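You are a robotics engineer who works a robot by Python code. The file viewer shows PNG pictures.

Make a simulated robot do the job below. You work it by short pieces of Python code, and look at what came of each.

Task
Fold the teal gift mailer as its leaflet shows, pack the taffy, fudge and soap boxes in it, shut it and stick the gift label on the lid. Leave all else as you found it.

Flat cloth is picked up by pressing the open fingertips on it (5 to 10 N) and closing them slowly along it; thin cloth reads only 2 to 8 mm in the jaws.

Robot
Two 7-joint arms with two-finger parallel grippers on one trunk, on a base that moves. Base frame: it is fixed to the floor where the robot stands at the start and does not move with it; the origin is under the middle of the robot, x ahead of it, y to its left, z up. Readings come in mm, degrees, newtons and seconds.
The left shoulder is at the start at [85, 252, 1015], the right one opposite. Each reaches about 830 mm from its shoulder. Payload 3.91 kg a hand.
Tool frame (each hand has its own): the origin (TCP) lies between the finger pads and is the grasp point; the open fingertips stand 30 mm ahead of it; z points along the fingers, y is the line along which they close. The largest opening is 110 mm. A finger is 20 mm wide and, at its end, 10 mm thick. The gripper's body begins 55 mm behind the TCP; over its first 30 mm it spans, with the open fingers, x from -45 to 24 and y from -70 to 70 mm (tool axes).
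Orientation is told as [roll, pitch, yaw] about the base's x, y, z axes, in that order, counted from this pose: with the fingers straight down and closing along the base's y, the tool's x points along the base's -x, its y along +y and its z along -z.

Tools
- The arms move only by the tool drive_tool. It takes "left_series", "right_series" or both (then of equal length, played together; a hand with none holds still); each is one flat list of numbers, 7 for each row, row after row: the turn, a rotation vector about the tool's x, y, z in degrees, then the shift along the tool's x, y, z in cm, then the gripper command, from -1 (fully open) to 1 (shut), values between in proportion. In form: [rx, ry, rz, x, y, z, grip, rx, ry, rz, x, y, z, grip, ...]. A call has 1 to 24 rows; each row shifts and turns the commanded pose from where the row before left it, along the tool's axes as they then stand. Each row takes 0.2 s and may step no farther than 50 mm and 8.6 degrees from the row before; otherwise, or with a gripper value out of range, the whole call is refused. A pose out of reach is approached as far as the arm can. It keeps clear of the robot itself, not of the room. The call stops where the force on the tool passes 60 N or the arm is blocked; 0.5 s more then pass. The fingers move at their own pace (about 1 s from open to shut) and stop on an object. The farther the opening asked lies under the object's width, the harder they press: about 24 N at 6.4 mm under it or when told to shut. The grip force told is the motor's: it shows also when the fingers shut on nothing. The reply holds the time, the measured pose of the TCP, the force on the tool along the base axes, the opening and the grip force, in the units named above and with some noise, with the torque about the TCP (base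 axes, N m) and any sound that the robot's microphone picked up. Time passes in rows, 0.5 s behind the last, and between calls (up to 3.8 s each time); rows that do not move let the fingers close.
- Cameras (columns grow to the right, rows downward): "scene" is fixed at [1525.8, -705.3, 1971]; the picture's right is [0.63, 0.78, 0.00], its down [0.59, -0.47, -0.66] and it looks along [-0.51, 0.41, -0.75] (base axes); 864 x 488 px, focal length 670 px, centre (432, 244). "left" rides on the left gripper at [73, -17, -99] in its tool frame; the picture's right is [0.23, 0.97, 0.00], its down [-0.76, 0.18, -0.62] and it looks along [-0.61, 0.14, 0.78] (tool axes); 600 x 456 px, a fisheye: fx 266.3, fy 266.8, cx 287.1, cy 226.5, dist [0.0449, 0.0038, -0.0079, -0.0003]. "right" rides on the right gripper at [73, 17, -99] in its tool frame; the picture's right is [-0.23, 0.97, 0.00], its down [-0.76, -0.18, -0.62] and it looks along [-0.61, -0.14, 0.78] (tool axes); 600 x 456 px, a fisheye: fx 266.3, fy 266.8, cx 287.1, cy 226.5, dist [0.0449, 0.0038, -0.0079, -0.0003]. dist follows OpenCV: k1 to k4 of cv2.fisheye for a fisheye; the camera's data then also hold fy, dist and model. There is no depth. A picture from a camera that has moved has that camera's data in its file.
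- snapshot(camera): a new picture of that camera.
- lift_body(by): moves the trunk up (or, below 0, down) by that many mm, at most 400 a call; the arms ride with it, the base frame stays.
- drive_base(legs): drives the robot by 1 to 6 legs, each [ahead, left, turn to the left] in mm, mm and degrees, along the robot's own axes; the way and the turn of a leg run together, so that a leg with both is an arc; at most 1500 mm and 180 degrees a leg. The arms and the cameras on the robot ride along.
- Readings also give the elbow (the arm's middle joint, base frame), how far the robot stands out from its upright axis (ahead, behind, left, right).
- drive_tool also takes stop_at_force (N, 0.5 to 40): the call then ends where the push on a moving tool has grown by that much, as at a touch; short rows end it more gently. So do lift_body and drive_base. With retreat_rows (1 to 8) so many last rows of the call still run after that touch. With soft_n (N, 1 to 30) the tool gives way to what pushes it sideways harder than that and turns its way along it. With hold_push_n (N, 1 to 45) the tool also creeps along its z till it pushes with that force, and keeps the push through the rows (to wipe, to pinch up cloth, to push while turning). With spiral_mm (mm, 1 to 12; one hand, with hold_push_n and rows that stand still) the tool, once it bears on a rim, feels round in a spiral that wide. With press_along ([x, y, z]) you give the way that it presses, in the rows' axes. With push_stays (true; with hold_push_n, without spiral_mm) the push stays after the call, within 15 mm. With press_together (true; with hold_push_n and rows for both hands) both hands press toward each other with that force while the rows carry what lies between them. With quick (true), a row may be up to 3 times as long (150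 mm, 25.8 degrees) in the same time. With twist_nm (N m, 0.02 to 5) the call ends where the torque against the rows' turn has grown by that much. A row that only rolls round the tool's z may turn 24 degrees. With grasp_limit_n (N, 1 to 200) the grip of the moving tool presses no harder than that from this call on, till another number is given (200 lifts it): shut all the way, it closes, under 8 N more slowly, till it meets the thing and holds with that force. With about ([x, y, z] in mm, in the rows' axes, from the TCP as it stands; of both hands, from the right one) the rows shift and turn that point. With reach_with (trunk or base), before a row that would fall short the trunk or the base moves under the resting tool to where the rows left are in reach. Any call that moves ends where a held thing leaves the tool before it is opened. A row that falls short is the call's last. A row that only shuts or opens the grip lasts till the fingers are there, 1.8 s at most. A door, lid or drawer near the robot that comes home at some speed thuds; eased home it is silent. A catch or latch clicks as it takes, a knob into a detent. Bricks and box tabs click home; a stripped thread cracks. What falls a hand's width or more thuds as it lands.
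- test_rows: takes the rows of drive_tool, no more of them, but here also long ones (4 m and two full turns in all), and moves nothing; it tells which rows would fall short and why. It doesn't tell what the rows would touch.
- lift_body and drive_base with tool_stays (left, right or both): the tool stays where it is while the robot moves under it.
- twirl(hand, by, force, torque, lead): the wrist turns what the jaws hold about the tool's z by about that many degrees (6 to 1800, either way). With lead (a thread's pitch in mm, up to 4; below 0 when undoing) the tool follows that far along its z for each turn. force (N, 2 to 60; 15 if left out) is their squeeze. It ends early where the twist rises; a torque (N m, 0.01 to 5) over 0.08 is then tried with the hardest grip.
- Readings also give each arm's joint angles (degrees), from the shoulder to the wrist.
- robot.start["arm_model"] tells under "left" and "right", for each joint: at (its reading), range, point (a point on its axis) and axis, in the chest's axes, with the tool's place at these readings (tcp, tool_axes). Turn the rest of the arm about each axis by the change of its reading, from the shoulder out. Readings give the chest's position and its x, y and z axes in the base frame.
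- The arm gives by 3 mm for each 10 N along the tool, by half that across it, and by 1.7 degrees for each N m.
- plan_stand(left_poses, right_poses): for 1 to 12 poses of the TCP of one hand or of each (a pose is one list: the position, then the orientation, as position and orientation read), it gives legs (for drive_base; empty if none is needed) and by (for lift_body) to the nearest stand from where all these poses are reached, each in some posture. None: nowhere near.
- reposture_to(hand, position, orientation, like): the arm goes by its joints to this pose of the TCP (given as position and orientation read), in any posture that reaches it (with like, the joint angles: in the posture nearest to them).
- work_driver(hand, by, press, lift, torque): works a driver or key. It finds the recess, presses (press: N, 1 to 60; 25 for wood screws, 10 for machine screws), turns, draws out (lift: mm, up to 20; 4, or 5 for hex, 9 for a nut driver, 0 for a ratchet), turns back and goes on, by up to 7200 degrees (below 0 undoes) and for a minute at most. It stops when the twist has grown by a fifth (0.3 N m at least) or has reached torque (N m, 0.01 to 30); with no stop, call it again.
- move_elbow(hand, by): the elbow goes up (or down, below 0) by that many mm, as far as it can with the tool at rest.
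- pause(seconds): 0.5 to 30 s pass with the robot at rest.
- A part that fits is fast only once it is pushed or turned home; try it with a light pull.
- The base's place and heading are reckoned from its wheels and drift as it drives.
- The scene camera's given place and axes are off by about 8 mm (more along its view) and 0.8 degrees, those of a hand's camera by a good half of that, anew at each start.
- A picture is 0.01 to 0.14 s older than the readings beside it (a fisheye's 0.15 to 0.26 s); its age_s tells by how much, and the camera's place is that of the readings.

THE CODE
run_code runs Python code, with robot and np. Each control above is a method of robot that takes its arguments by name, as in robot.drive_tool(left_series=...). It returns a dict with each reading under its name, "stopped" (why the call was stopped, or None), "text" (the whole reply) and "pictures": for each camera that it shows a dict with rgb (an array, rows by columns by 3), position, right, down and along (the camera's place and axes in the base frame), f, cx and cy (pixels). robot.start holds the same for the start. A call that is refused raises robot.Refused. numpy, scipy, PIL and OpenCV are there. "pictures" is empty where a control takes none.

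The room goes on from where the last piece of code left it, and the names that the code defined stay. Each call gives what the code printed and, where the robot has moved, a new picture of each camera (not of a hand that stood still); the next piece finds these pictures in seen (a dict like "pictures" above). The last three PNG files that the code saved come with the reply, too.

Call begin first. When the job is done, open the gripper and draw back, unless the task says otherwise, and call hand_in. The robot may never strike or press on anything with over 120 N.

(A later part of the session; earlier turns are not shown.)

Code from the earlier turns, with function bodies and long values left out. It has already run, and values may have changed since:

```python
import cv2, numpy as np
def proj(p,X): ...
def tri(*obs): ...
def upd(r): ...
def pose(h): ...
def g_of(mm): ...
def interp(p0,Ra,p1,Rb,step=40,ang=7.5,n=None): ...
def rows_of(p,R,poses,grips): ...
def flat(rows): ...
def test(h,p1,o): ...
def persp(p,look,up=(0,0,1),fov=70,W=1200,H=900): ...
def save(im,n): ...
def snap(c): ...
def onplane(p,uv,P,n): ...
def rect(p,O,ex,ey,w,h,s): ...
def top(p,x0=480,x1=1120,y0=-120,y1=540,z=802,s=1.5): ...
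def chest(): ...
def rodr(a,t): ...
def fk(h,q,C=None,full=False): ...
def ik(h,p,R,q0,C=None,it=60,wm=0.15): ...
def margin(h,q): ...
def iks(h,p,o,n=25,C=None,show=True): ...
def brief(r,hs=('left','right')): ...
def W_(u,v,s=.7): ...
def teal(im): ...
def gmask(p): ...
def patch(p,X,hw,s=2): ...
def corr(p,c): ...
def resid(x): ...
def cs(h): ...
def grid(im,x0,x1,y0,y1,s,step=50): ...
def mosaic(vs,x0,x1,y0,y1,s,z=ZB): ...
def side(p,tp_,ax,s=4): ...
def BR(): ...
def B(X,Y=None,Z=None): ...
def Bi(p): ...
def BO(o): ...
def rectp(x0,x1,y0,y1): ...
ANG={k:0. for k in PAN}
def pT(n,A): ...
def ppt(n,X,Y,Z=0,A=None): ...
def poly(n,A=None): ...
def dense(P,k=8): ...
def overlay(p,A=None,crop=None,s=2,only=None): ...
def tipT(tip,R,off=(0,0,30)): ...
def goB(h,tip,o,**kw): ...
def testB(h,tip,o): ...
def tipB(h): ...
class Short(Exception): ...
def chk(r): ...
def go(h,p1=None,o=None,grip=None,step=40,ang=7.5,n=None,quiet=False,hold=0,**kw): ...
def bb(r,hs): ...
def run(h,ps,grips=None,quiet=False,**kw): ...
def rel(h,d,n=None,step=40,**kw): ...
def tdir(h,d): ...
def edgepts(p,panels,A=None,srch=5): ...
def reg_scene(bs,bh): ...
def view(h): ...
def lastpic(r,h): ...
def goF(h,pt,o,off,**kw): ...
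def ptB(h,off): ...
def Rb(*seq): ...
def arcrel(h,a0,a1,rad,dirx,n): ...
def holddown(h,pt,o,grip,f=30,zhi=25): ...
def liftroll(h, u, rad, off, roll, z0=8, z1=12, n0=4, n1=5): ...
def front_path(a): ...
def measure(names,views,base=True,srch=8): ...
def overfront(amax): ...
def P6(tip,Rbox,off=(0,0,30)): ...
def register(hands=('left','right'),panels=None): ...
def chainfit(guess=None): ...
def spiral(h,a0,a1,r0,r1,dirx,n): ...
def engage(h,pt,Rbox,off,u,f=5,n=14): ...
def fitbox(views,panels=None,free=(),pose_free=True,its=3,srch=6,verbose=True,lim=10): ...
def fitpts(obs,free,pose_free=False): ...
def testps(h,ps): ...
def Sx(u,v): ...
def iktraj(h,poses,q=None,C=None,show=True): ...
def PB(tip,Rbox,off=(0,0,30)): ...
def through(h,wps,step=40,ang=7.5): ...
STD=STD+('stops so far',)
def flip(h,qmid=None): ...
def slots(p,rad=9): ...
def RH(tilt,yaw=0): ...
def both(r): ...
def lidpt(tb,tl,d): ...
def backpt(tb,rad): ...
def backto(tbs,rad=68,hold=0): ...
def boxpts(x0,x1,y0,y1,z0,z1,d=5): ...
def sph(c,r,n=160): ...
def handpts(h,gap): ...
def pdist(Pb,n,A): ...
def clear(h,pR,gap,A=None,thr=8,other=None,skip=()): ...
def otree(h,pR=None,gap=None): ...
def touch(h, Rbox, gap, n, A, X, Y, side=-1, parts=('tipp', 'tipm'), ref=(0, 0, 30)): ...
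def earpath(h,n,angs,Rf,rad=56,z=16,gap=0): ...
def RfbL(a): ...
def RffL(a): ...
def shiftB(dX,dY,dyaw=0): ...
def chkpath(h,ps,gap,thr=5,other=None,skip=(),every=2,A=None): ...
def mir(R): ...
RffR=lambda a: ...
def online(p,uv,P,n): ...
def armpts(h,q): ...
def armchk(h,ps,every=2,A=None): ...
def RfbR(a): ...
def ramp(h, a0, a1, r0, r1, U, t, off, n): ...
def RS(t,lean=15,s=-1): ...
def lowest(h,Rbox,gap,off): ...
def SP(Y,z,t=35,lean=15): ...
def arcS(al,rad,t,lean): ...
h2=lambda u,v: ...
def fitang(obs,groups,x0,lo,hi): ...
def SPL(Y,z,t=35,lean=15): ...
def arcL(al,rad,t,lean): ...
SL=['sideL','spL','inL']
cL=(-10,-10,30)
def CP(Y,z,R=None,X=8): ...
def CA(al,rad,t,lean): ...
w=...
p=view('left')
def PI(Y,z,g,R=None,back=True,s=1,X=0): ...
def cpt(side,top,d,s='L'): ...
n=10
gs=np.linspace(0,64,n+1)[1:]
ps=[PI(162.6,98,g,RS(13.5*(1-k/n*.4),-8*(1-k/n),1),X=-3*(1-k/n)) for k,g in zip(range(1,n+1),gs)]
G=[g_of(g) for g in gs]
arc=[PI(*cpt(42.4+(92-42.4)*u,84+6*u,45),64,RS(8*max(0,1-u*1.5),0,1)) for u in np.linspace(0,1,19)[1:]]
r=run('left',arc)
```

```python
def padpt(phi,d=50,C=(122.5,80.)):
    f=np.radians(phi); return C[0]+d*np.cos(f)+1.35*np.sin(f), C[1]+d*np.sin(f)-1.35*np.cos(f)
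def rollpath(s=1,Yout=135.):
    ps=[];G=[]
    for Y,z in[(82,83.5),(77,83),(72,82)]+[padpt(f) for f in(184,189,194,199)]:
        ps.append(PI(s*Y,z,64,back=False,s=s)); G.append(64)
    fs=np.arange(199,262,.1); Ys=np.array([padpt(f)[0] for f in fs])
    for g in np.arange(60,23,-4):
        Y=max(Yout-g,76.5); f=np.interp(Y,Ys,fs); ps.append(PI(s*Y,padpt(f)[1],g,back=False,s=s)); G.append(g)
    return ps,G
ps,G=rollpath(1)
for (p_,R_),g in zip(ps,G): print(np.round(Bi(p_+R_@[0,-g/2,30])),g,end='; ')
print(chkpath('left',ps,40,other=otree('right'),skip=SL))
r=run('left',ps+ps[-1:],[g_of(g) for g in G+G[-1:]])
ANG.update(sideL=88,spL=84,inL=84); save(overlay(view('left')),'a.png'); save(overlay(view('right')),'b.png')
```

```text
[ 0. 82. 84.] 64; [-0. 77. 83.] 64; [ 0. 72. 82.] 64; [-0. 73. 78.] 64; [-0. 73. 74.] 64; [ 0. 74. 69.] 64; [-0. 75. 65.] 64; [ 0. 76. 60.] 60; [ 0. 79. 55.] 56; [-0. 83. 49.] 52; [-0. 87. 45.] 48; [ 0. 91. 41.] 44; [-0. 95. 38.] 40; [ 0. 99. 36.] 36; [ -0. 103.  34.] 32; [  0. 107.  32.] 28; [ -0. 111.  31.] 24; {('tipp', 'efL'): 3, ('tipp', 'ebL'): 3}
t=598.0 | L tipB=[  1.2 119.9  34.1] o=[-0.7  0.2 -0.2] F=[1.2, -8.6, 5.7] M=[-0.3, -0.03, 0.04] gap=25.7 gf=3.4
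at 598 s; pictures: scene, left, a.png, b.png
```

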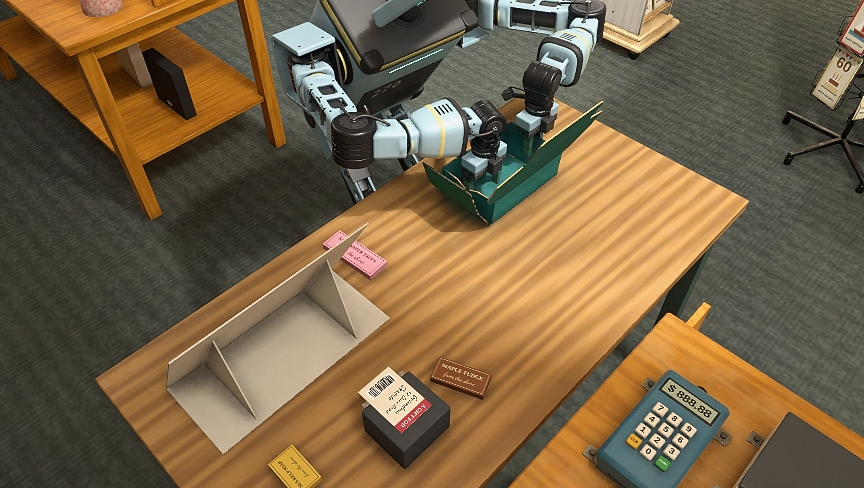

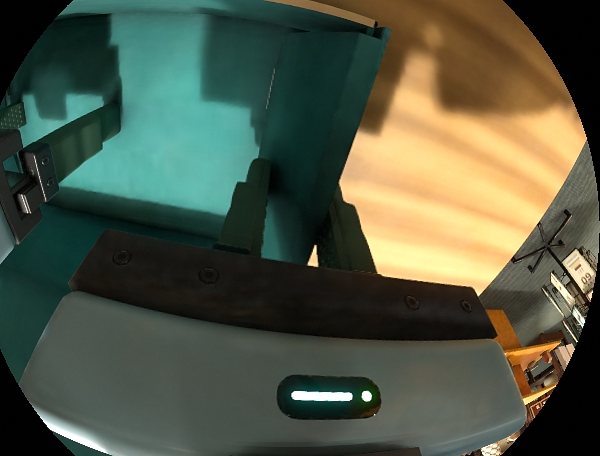

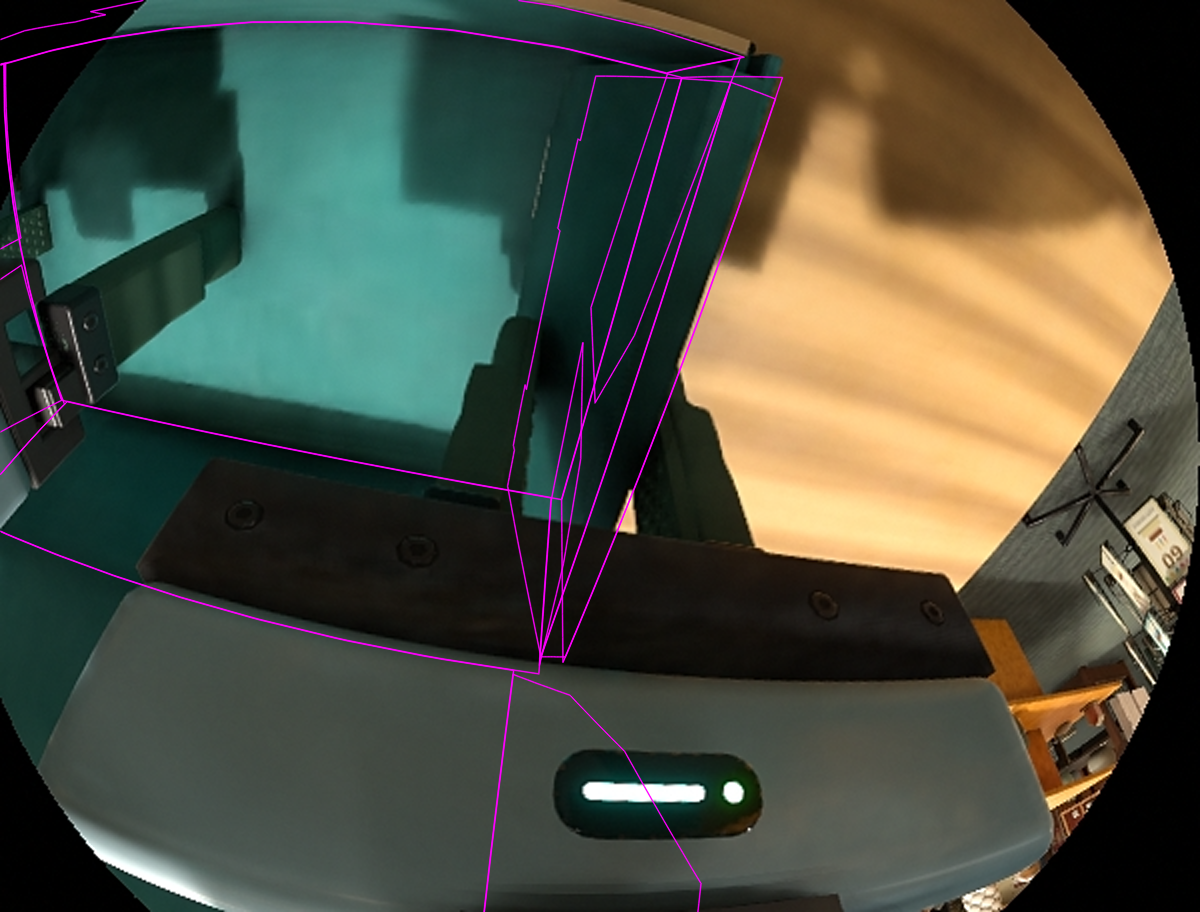

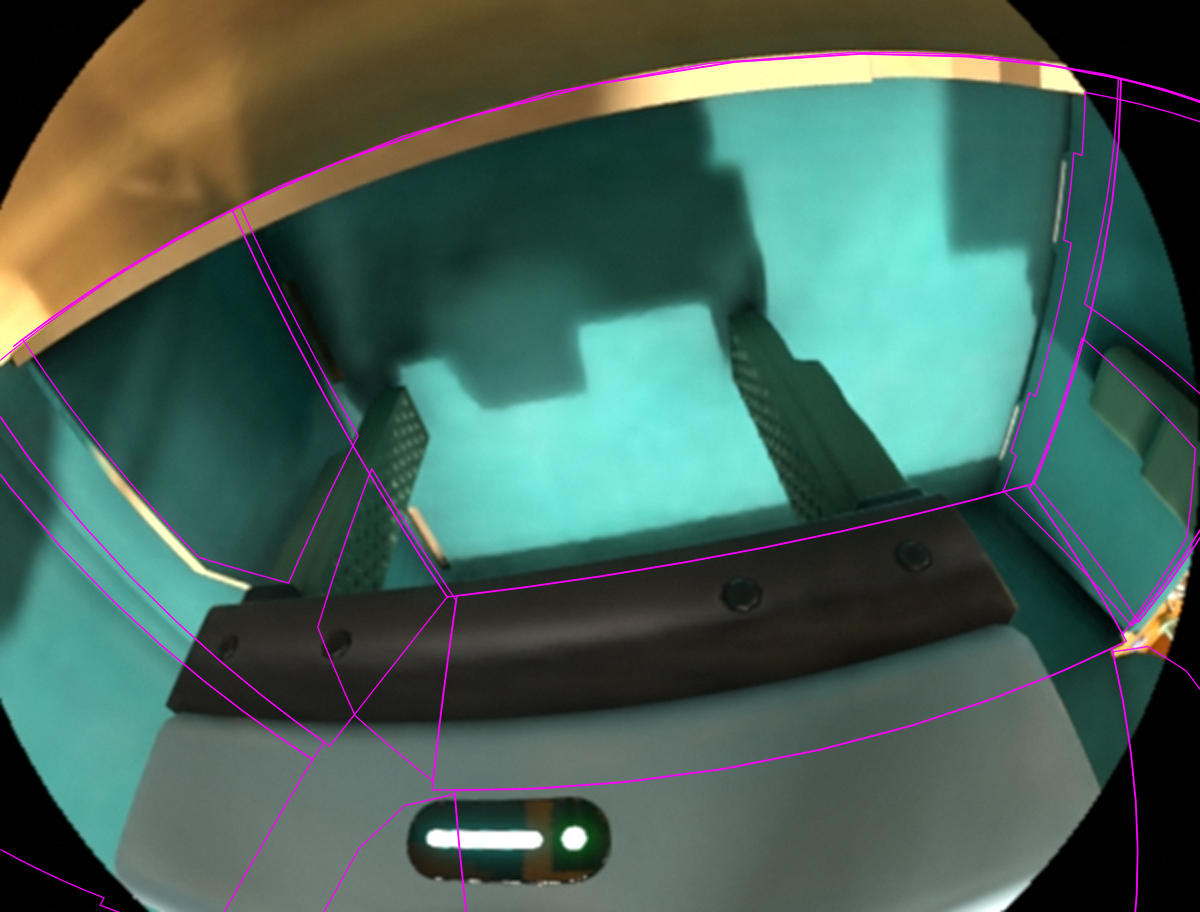

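```python
pl=view('left'); pr=view('right')
def crop(p,x0,y0,x1,y1,s=5,gain=1.0):
    im=cv2.resize(np.ascontiguousarray(p['rgb'][y0:y1,x0:x1]),None,fx=s,fy=s,interpolation=cv2.INTER_CUBIC)
    return np.clip(255*(im/255.)**(1/gain),0,255).astype(np.uint8)
save(crop(pl,220,0,420,200,5,1.8),'a.png'); save(crop(pr,440,30,600,330,4,1.6),'b.png')
```

```text
(*obs)
at 598 s; pictures: a.png, b.png
```

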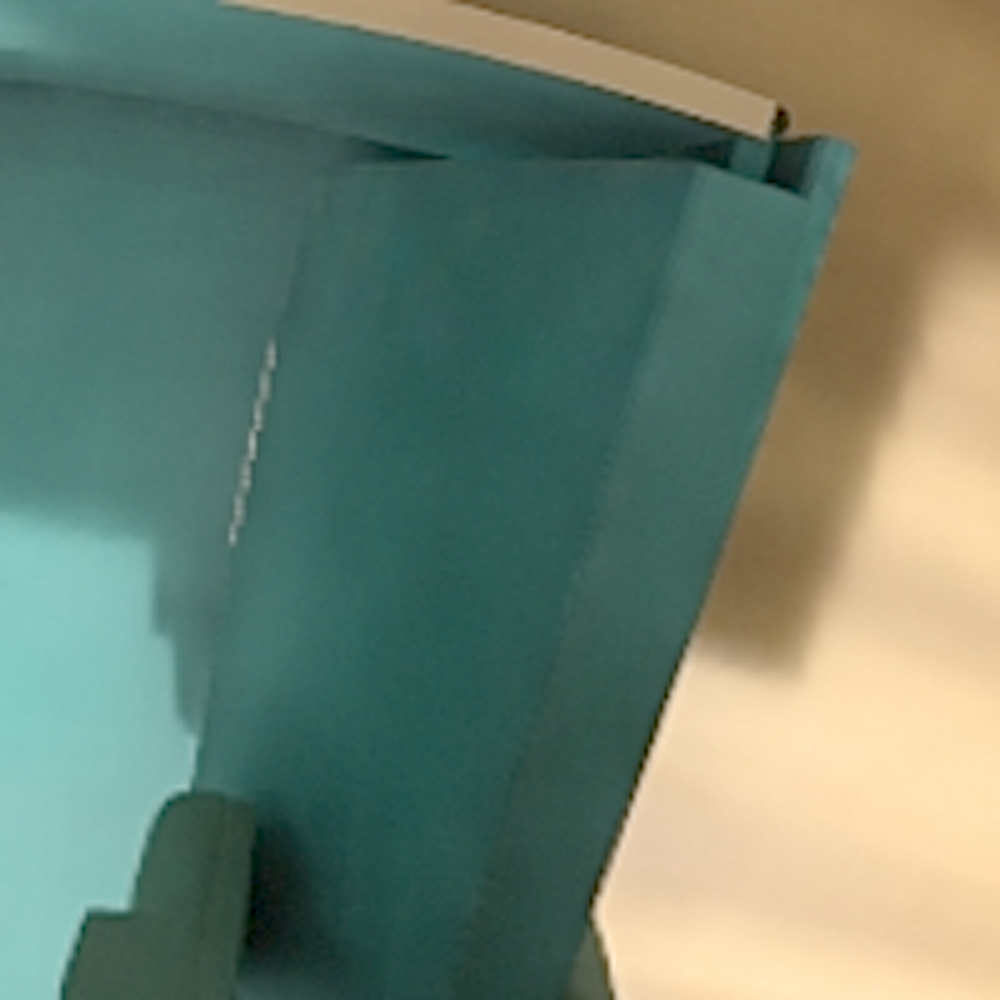

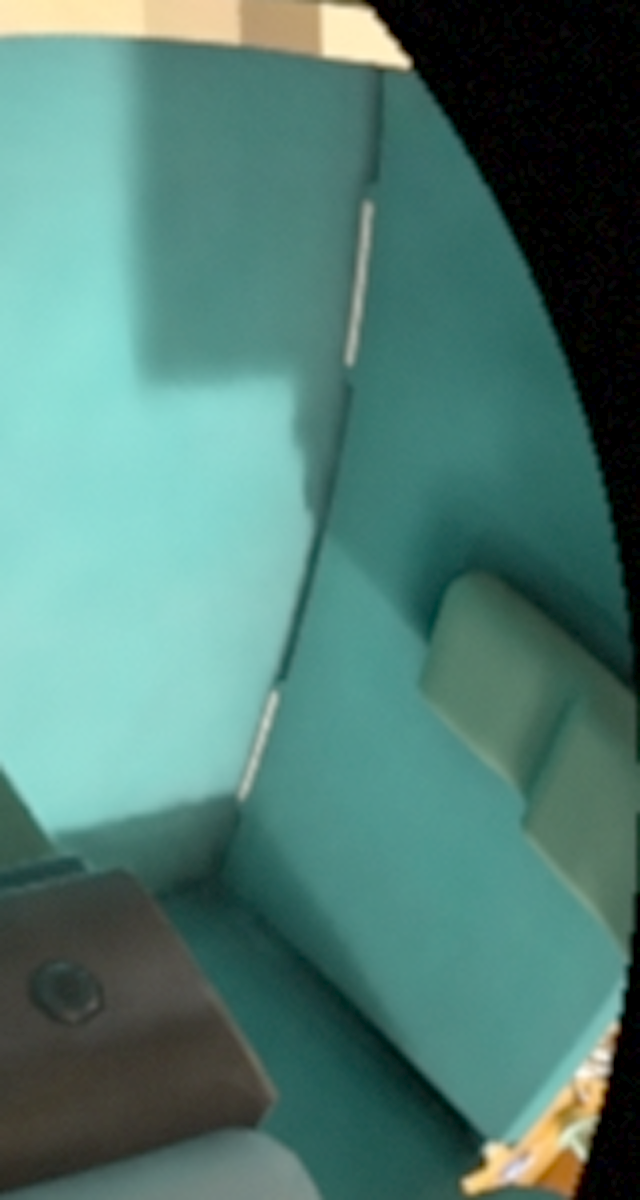

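```python
r=run('left',[PB([0,121,34],Rb()),PB([0,122,34],Rb()),PB([0,123,34],Rb())]+[PB([0,123,34],Rb())]*2,[g_of(g) for g in(21,17,13,13,13)])
print(r['text'])
pr=view('right'); pl=view('left')
save(crop(pl,220,0,420,200,5,1.8),'a.png'); save(crop(pr,440,30,600,330,4,1.6),'b.png')
```

```text
t=599.1 | L tipB=[  0.1 121.5  34.1] o=[-1.  -0.2  0.1] F=[5.2, -13.4, 4.7] M=[-0.76, -0.03, 0.07] gap=22.1 gf=20.5
time_s: 599.1
left_position: [639.3, 325.0, 864.1]
left_orientation: [-1.0, -0.2, 6.6]
left_contact_force: [5.2, -13.4, 4.7]
left_mean force: [5.13, -14.33, 5.65]
left_moment: [-0.76, -0.03, 0.07]
left_finger_gap: 22.1
left_grip_force: 20.5
left_joint angles: [129.9, 35.3, -90.0, 107.6, -85.1, 90.5, -101.2]
left_elbow: [518.7, 611.5, 1041.0]
right_position: [649.9, 147.1, 833.0]
right_orientation: [0.0, -0.6, 6.6]
right_contact_force: [-1.7, 2.8, 24.5]
right_mean force: [-1.38, 2.71, 25.35]
right_still pressing with: 26
right_moment: [-0.2, 0.15, 0.09]
right_finger_gap: 89.3
right_grip_force: 0.1
right_joint angles: [131.4, 19.5, -97.2, 97.4, 95.1, -84.1, 70.8]
right_elbow: [554.0, -143.8, 1046.0]
left joints allow a turn about the tool's z of: [70.0, -270.0]
trunk travel left (down, up): [-277.0, 238.0]
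robot x, y, heading: [147.8, 192.7, -0.0]
stands out: [550.0, 320.0, 480.0, 398.0]
chest position: [212.8, 189.6, 1027.2]
chest axes: [[0.8217, 0.0026, -0.57], [-0.0025, 1.0, 0.0009], [0.57, 0.0007, 0.8217]]
stops so far: 1, the hardest at 78 N
at 599 s; pictures: scene, left, a.png, b.png
```

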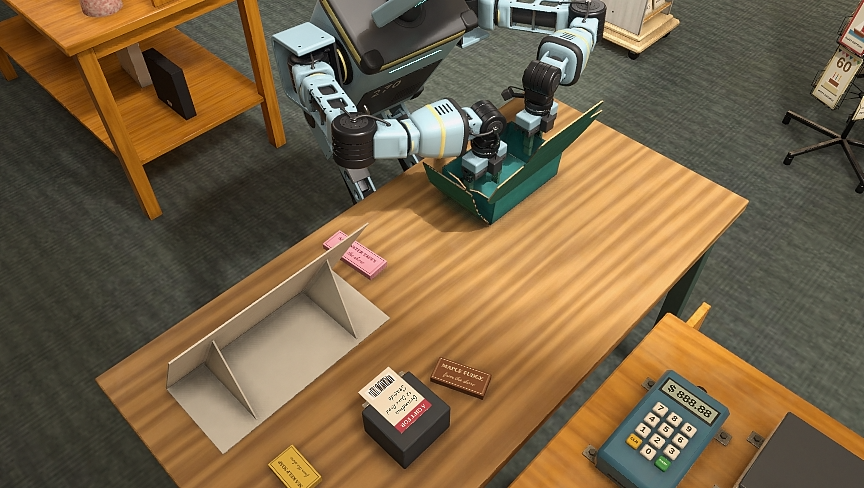

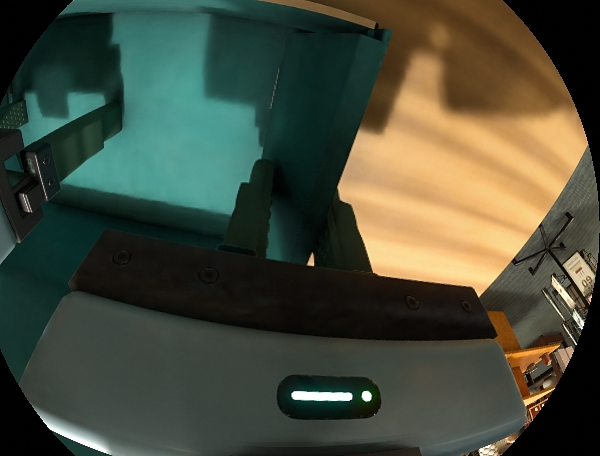

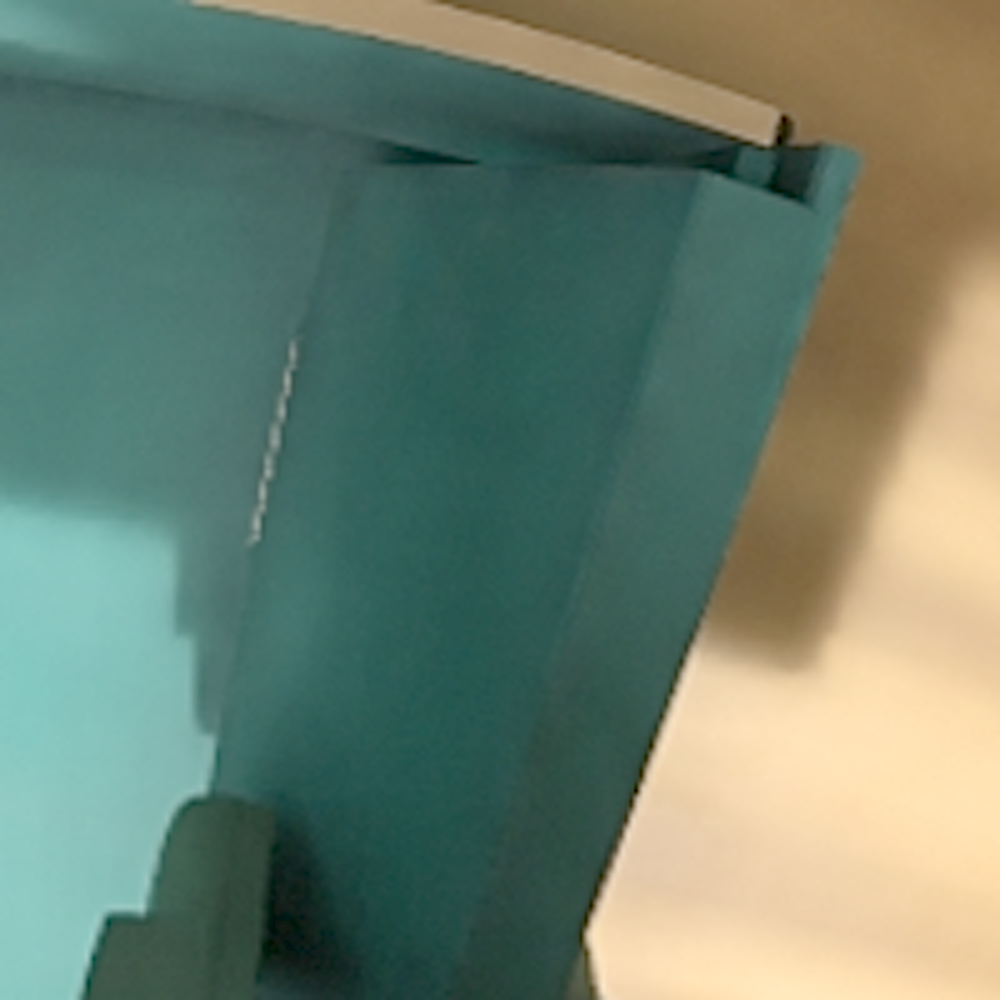

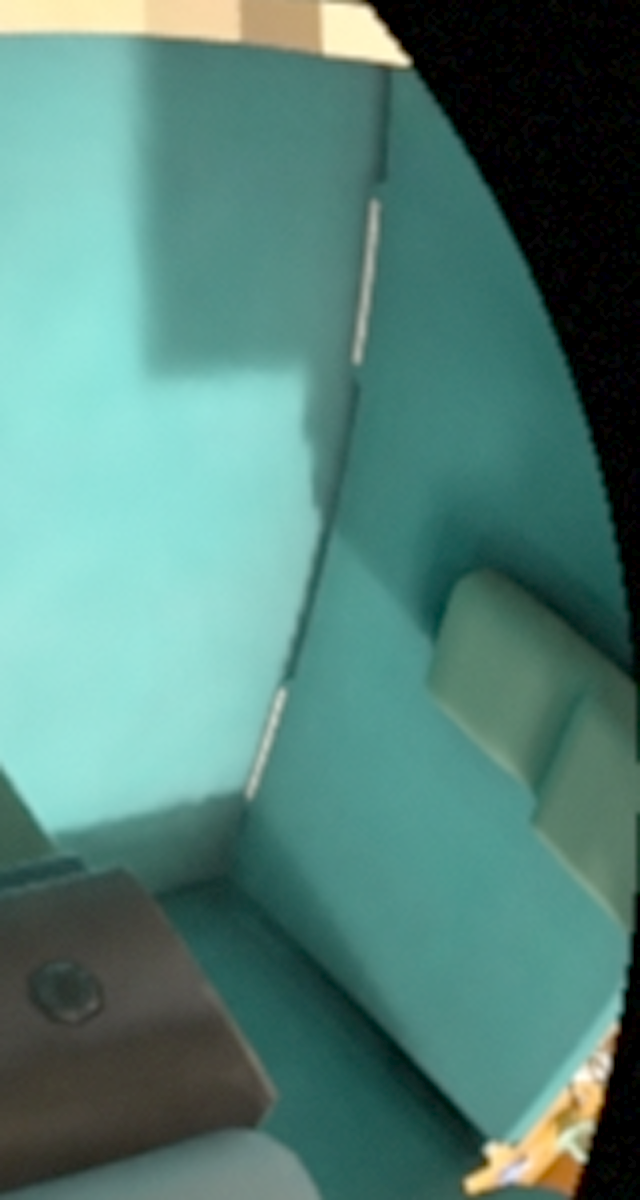

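```python
r=run('left',[PB([0,120,35],Rb()),PB([0,119.5,35],Rb()),PB([0,118,35],Rb()),PB([0,117,35],Rb()),PB([0,116,35],Rb()),PB([0,116,35],Rb())],[g_of(g) for g in(24,28,32,36,40,40)])
pr=view('right'); save(crop(pr,440,30,600,330,4,1.6),'a.png')
r=run('left',through('left',[PB([0,116,14],Rb())],step=3),stop_at_force=5)
pr=view('right'); pl=view('left')
save(crop(pl,220,0,420,200,5,1.8),'b.png'); save(crop(pr,440,30,600,330,4,1.6),'c.png')
```

```text
t=600.9 | L tipB=[ -1.5 120.1  32.2] o=[1.7 0.2 0.2] F=[-0.5, -1.9, 1.1] M=[-0.02, 0.03, 0.0] gap=40.2 gf=0.8
t=602.6 | L tipB=[  1.  117.2  13.4] o=[ 0.  -0.2  0.2] F=[-0.1, 0.0, 1.3] M=[-0.05, -0.01, -0.01] gap=39.9 gf=0.6
at 603 s; pictures: scene, left, a.png, b.png, c.png
```

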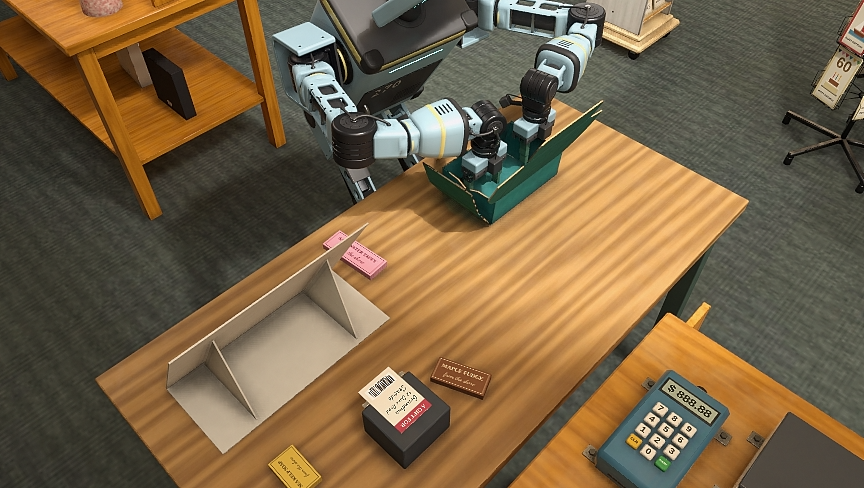

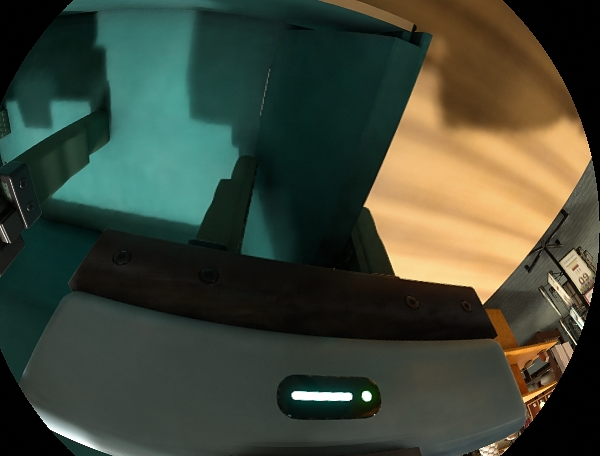

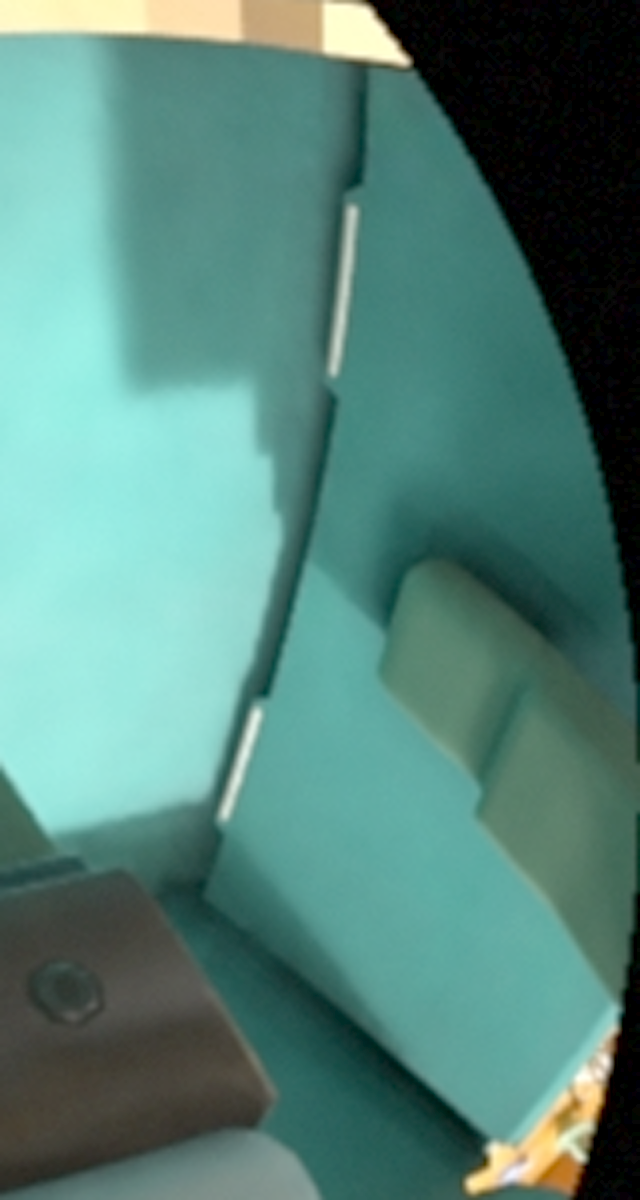

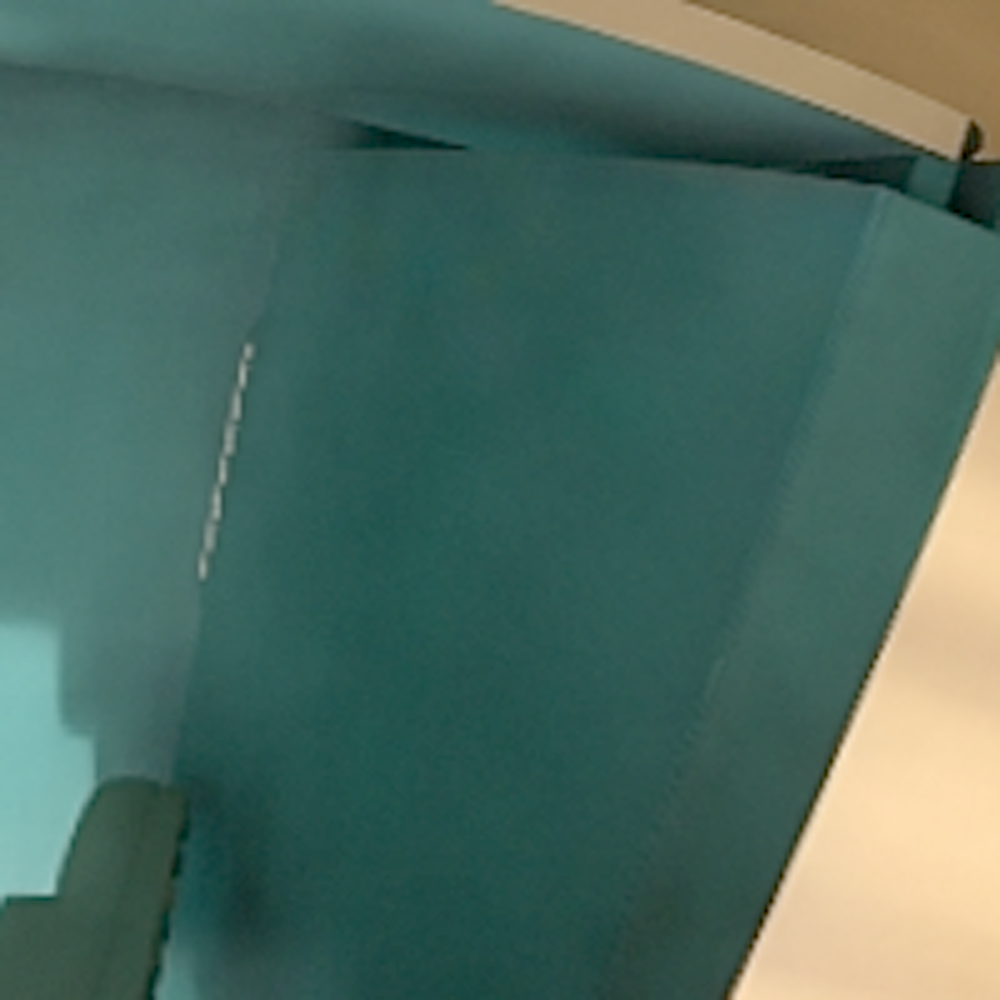

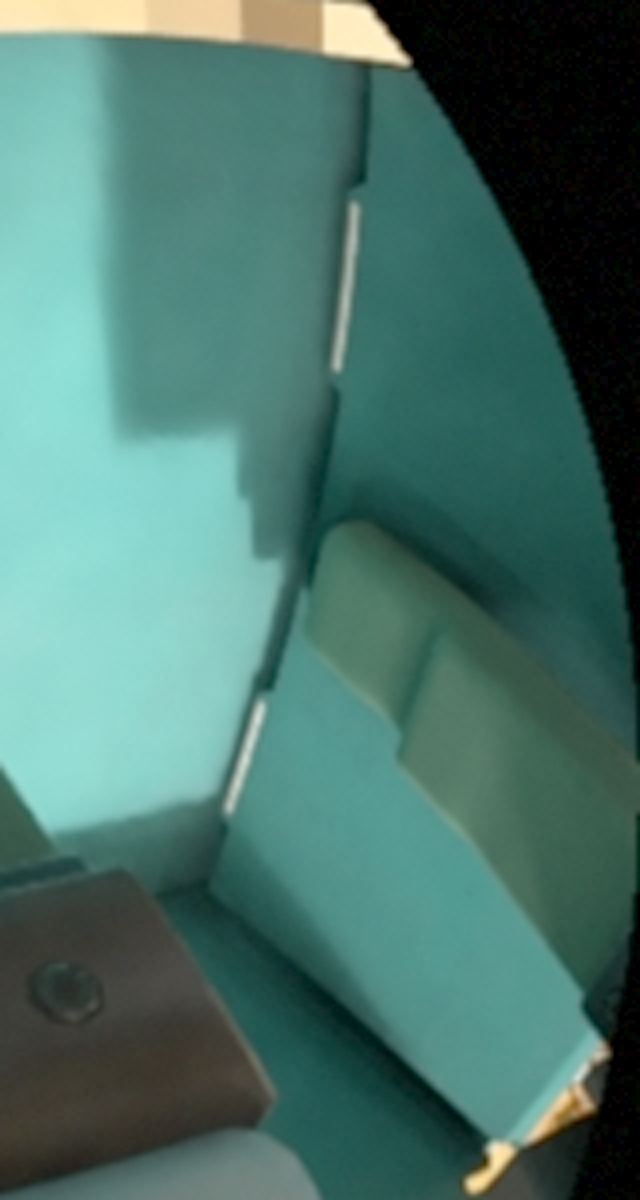

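```python
seq=[(36,117.5),(32,118.3),(28,119.5),(24,121),(20,122.5),(16,124),(12,125.5),(8,126),(4,126.3),(4,126.3),(4,126.3)]
r=run('left',[PB([0,c,14+min(1.5,.3*i)],Rb()) for i,(g,c) in enumerate(seq)],[g_of(g) for g,c in seq],stop_at_force=16)
both(r)
pr=view('right'); pl=view('left')
save(crop(pl,240,0,440,200,5,1.8),'b.png'); save(crop(pr,440,30,600,330,4,1.6),'c.png')
```

```text
t=605.6 | L tipB=[ -0.5 126.   16.8] o=[0.1 0.4 0.1] F=[-1.4, 0.5, 3.1] M=[-0.06, 0.02, 0.1] gap=9.1 gf=24.2
t=605.6 | L tipB=[ -0.5 126.   16.8] o=[0.1 0.4 0.1] F=[-1.4, 0.5, 3.1] M=[-0.06, 0.02, 0.1] gap=9.1 gf=24.2 | R tipB=[ -9.3 -55.8   3. ] o=[-0.  -0.6  0.1] F=[-1.9, 1.3, 25.2] M=[-0.11, 0.15, 0.1] gap=89.6 gf=0.1
   chest [212.1, 190.4, 1026.9] elbows [518.9, 614.6, 1039.3] [556.1, -144.3, 1047.1]
at 606 s; pictures: scene, left, b.png, c.png
```

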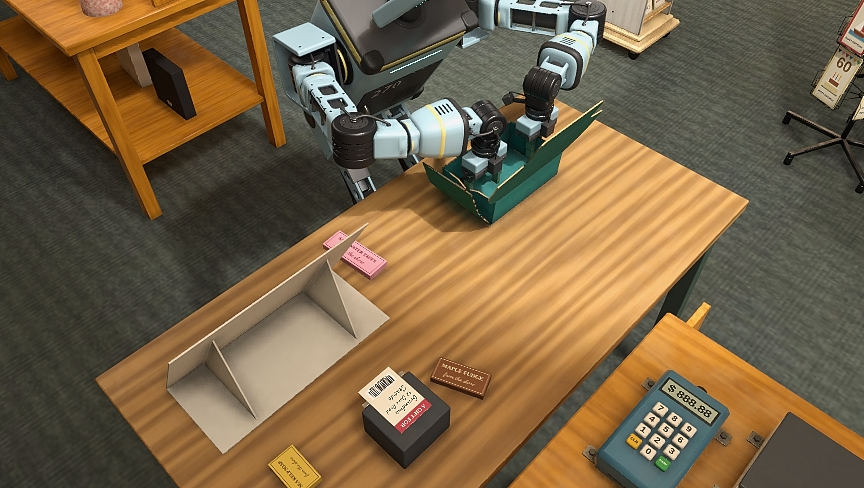

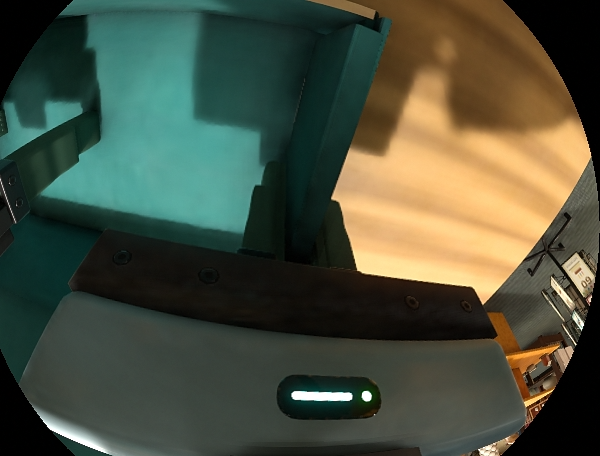

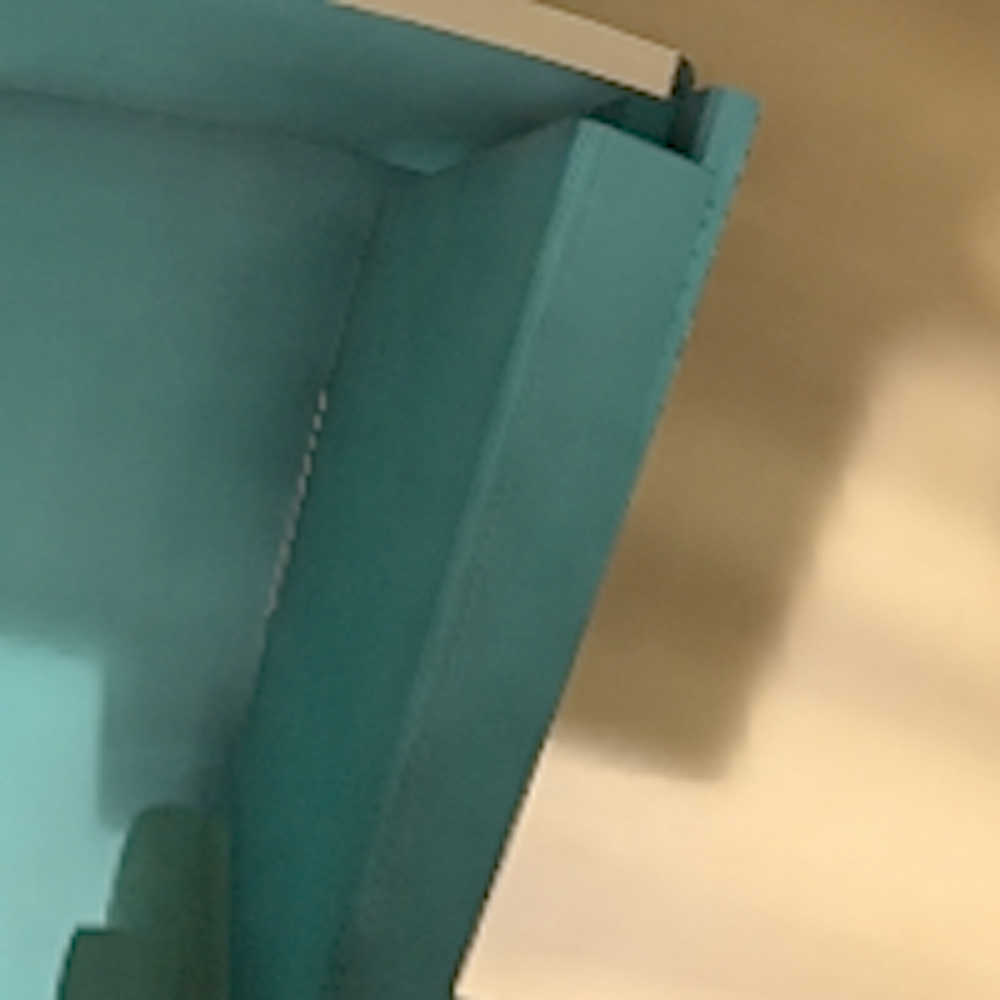

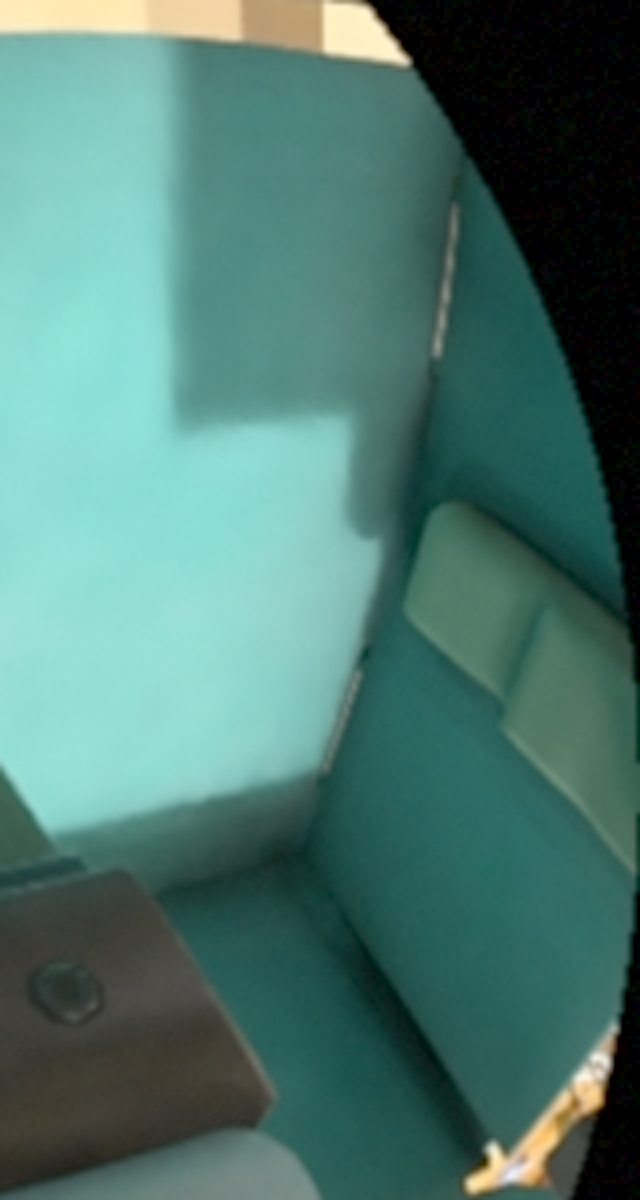

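```python
print(r['text']); print(STD)
r=run('left',[pose('left')]*4,[g_of(g) for g in(14,18,18,18)]); print(r['text'][-300:])
pr=view('right'); pl=view('left')
save(crop(pl,240,0,440,200,5,1.8),'b.png'); save(crop(pr,440,30,600,330,4,1.6),'c.png')
```

```text
time_s: 605.6
left_position: [638.5, 328.9, 846.8]
left_orientation: [0.1, 0.4, 6.6]
left_contact_force: [-1.4, 0.5, 3.1]
left_mean force: [-0.16, -0.71, 2.95]
left_moment: [-0.06, 0.02, 0.1]
left_finger_gap: 9.1
left_grip_force: 24.2
left_joint angles: [129.6, 35.5, -92.2, 107.6, -85.8, 89.5, -101.5]
left_elbow: [518.9, 614.6, 1039.3]
right_position: [649.9, 147.3, 833.0]
right_orientation: [0.0, -0.6, 6.6]
right_contact_force: [-1.9, 1.3, 25.2]
right_mean force: [-1.27, 0.14, 25.19]
right_still pressing with: 26
right_moment: [-0.11, 0.15, 0.1]
right_finger_gap: 89.6
right_grip_force: 0.1
right_joint angles: [131.5, 19.7, -97.1, 97.5, 95.2, -84.2, 70.8]
right_elbow: [556.1, -144.3, 1047.1]
left joints allow a turn about the tool's z of: [70.0, -270.0]
trunk travel left (down, up): [-277.0, 238.0]
robot x, y, heading: [147.8, 192.8, 0.1]
stands out: [550.0, 320.0, 483.0, 398.0]
chest position: [212.1, 190.4, 1026.9]
chest axes: [[0.8211, 0.0022, -0.5708], [-0.0027, 1.0, -0.0001], [0.5708, 0.0017, 0.8211]]
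stops so far: 1, the hardest at 78 N
('time_s', 'left_', 'right_', 'trunk travel', 'robot x', 'stands out', 'chest ', 'left joints', 'right joints', 'stops so far')
t=607.0 | L tipB=[ -0.6 125.1  14.9] o=[ 0.1  0.3 -0.4] F=[-0.3, 0.2, 0.1] M=[-0.01, 0.02, 0.0] gap=17.9 gf=0.1
   >> heard: click, click
l left (down, up): [-277.0, 238.0]
robot x, y, heading: [147.8, 192.7, -0.0]
stands out: [550.0, 320.0, 483.0, 398.0]
chest position: [212.2, 190.3, 1026.9]
chest axes: [[0.821, 0.0021, -0.571], [-0.0026, 1.0, -0.0001], [0.571, 0.0016, 0.821]]
heard: click, click
stops so far: 1, the hardest at 78 N
at 607 s; pictures: scene, left, b.png, c.png
```

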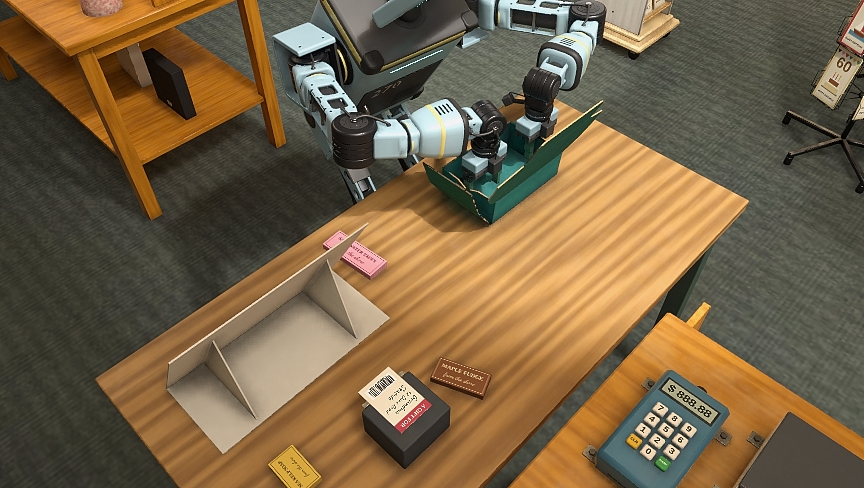

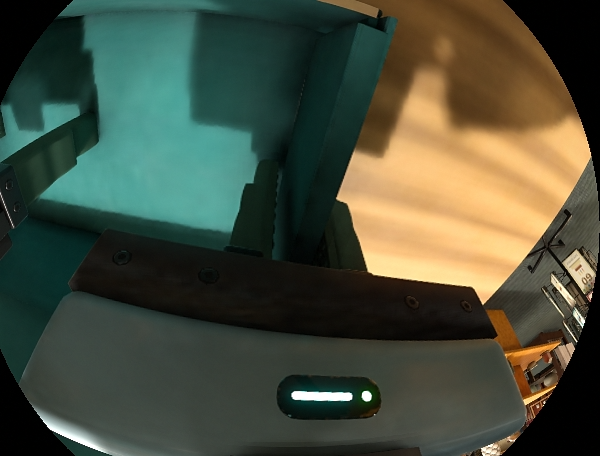

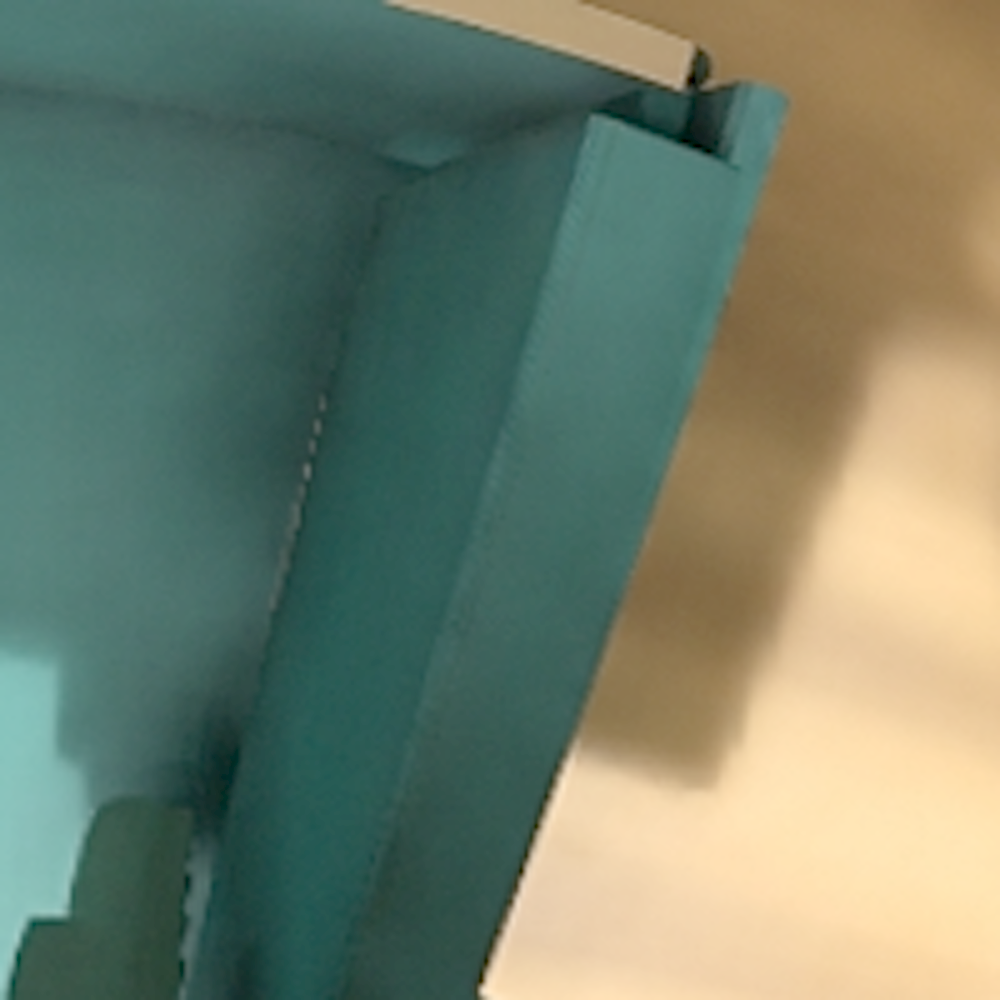

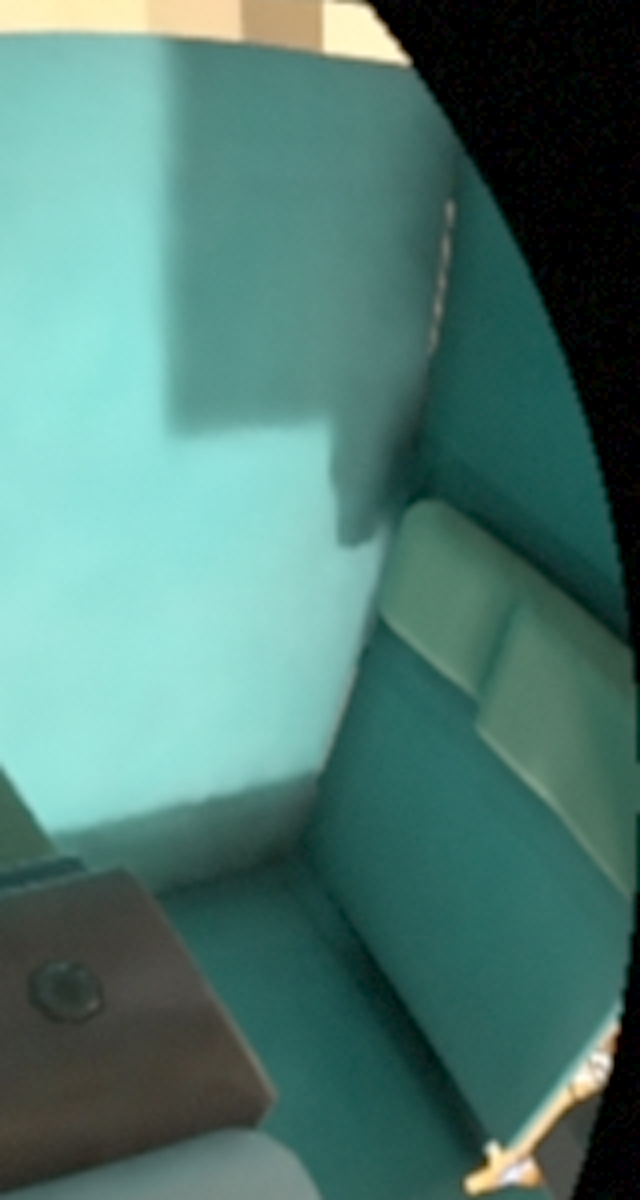

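```python
ANG.update(sideL=90,spL=90,inL=90,efL=90,ebL=90)
r=goB('left',[0,126.5,16],[0,0,0],grip=26,hold=1,quiet=True)
r=goB('left',[0,126.5,95],[0,0,0],step=12)
r=goB('left',[0,124,88],[0,0,0],grip=0,hold=3,quiet=True)
r=rel('left',[0,0,-14],step=1,stop_at_force=9)
r=goB('left',[0,124,100],[0,0,0],step=6,quiet=True)
r=goB('left',[-9,135,150],[0,0,0],step=20,grip=90)
robot.pause(seconds=.5)
pl=view('left'); s=view('scene')
save(overlay(pl),'a.png'); save(overlay(s,crop=(370,20,720,320),s=3),'b.png')
```

```text
t=609.4 | L tipB=[ -0.6 127.4  96.7] o=[-0.2 -0.2  0.1] F=[0.3, 0.6, -0.1] M=[0.02, 0.02, -0.02] gap=26.0 gf=0.1
t=612.9 | L tipB=[ -0.7 123.8  83. ] o=[ 0.3  0.  -0. ] F=[0.7, -0.5, 2.5] M=[-0.02, 0.0, -0.02] gap=0.2 gf=18.8
   >> stopped in row 11 (left hand): touch
t=615.0 | L tipB=[ -8.8 134.6 149.8] o=[-0.4 -0.5 -0. ] F=[1.1, -0.3, 0.2] M=[0.0, 0.02, 0.01] gap=89.8 gf=0.1
at 616 s; pictures: scene, left, a.png, b.png
```

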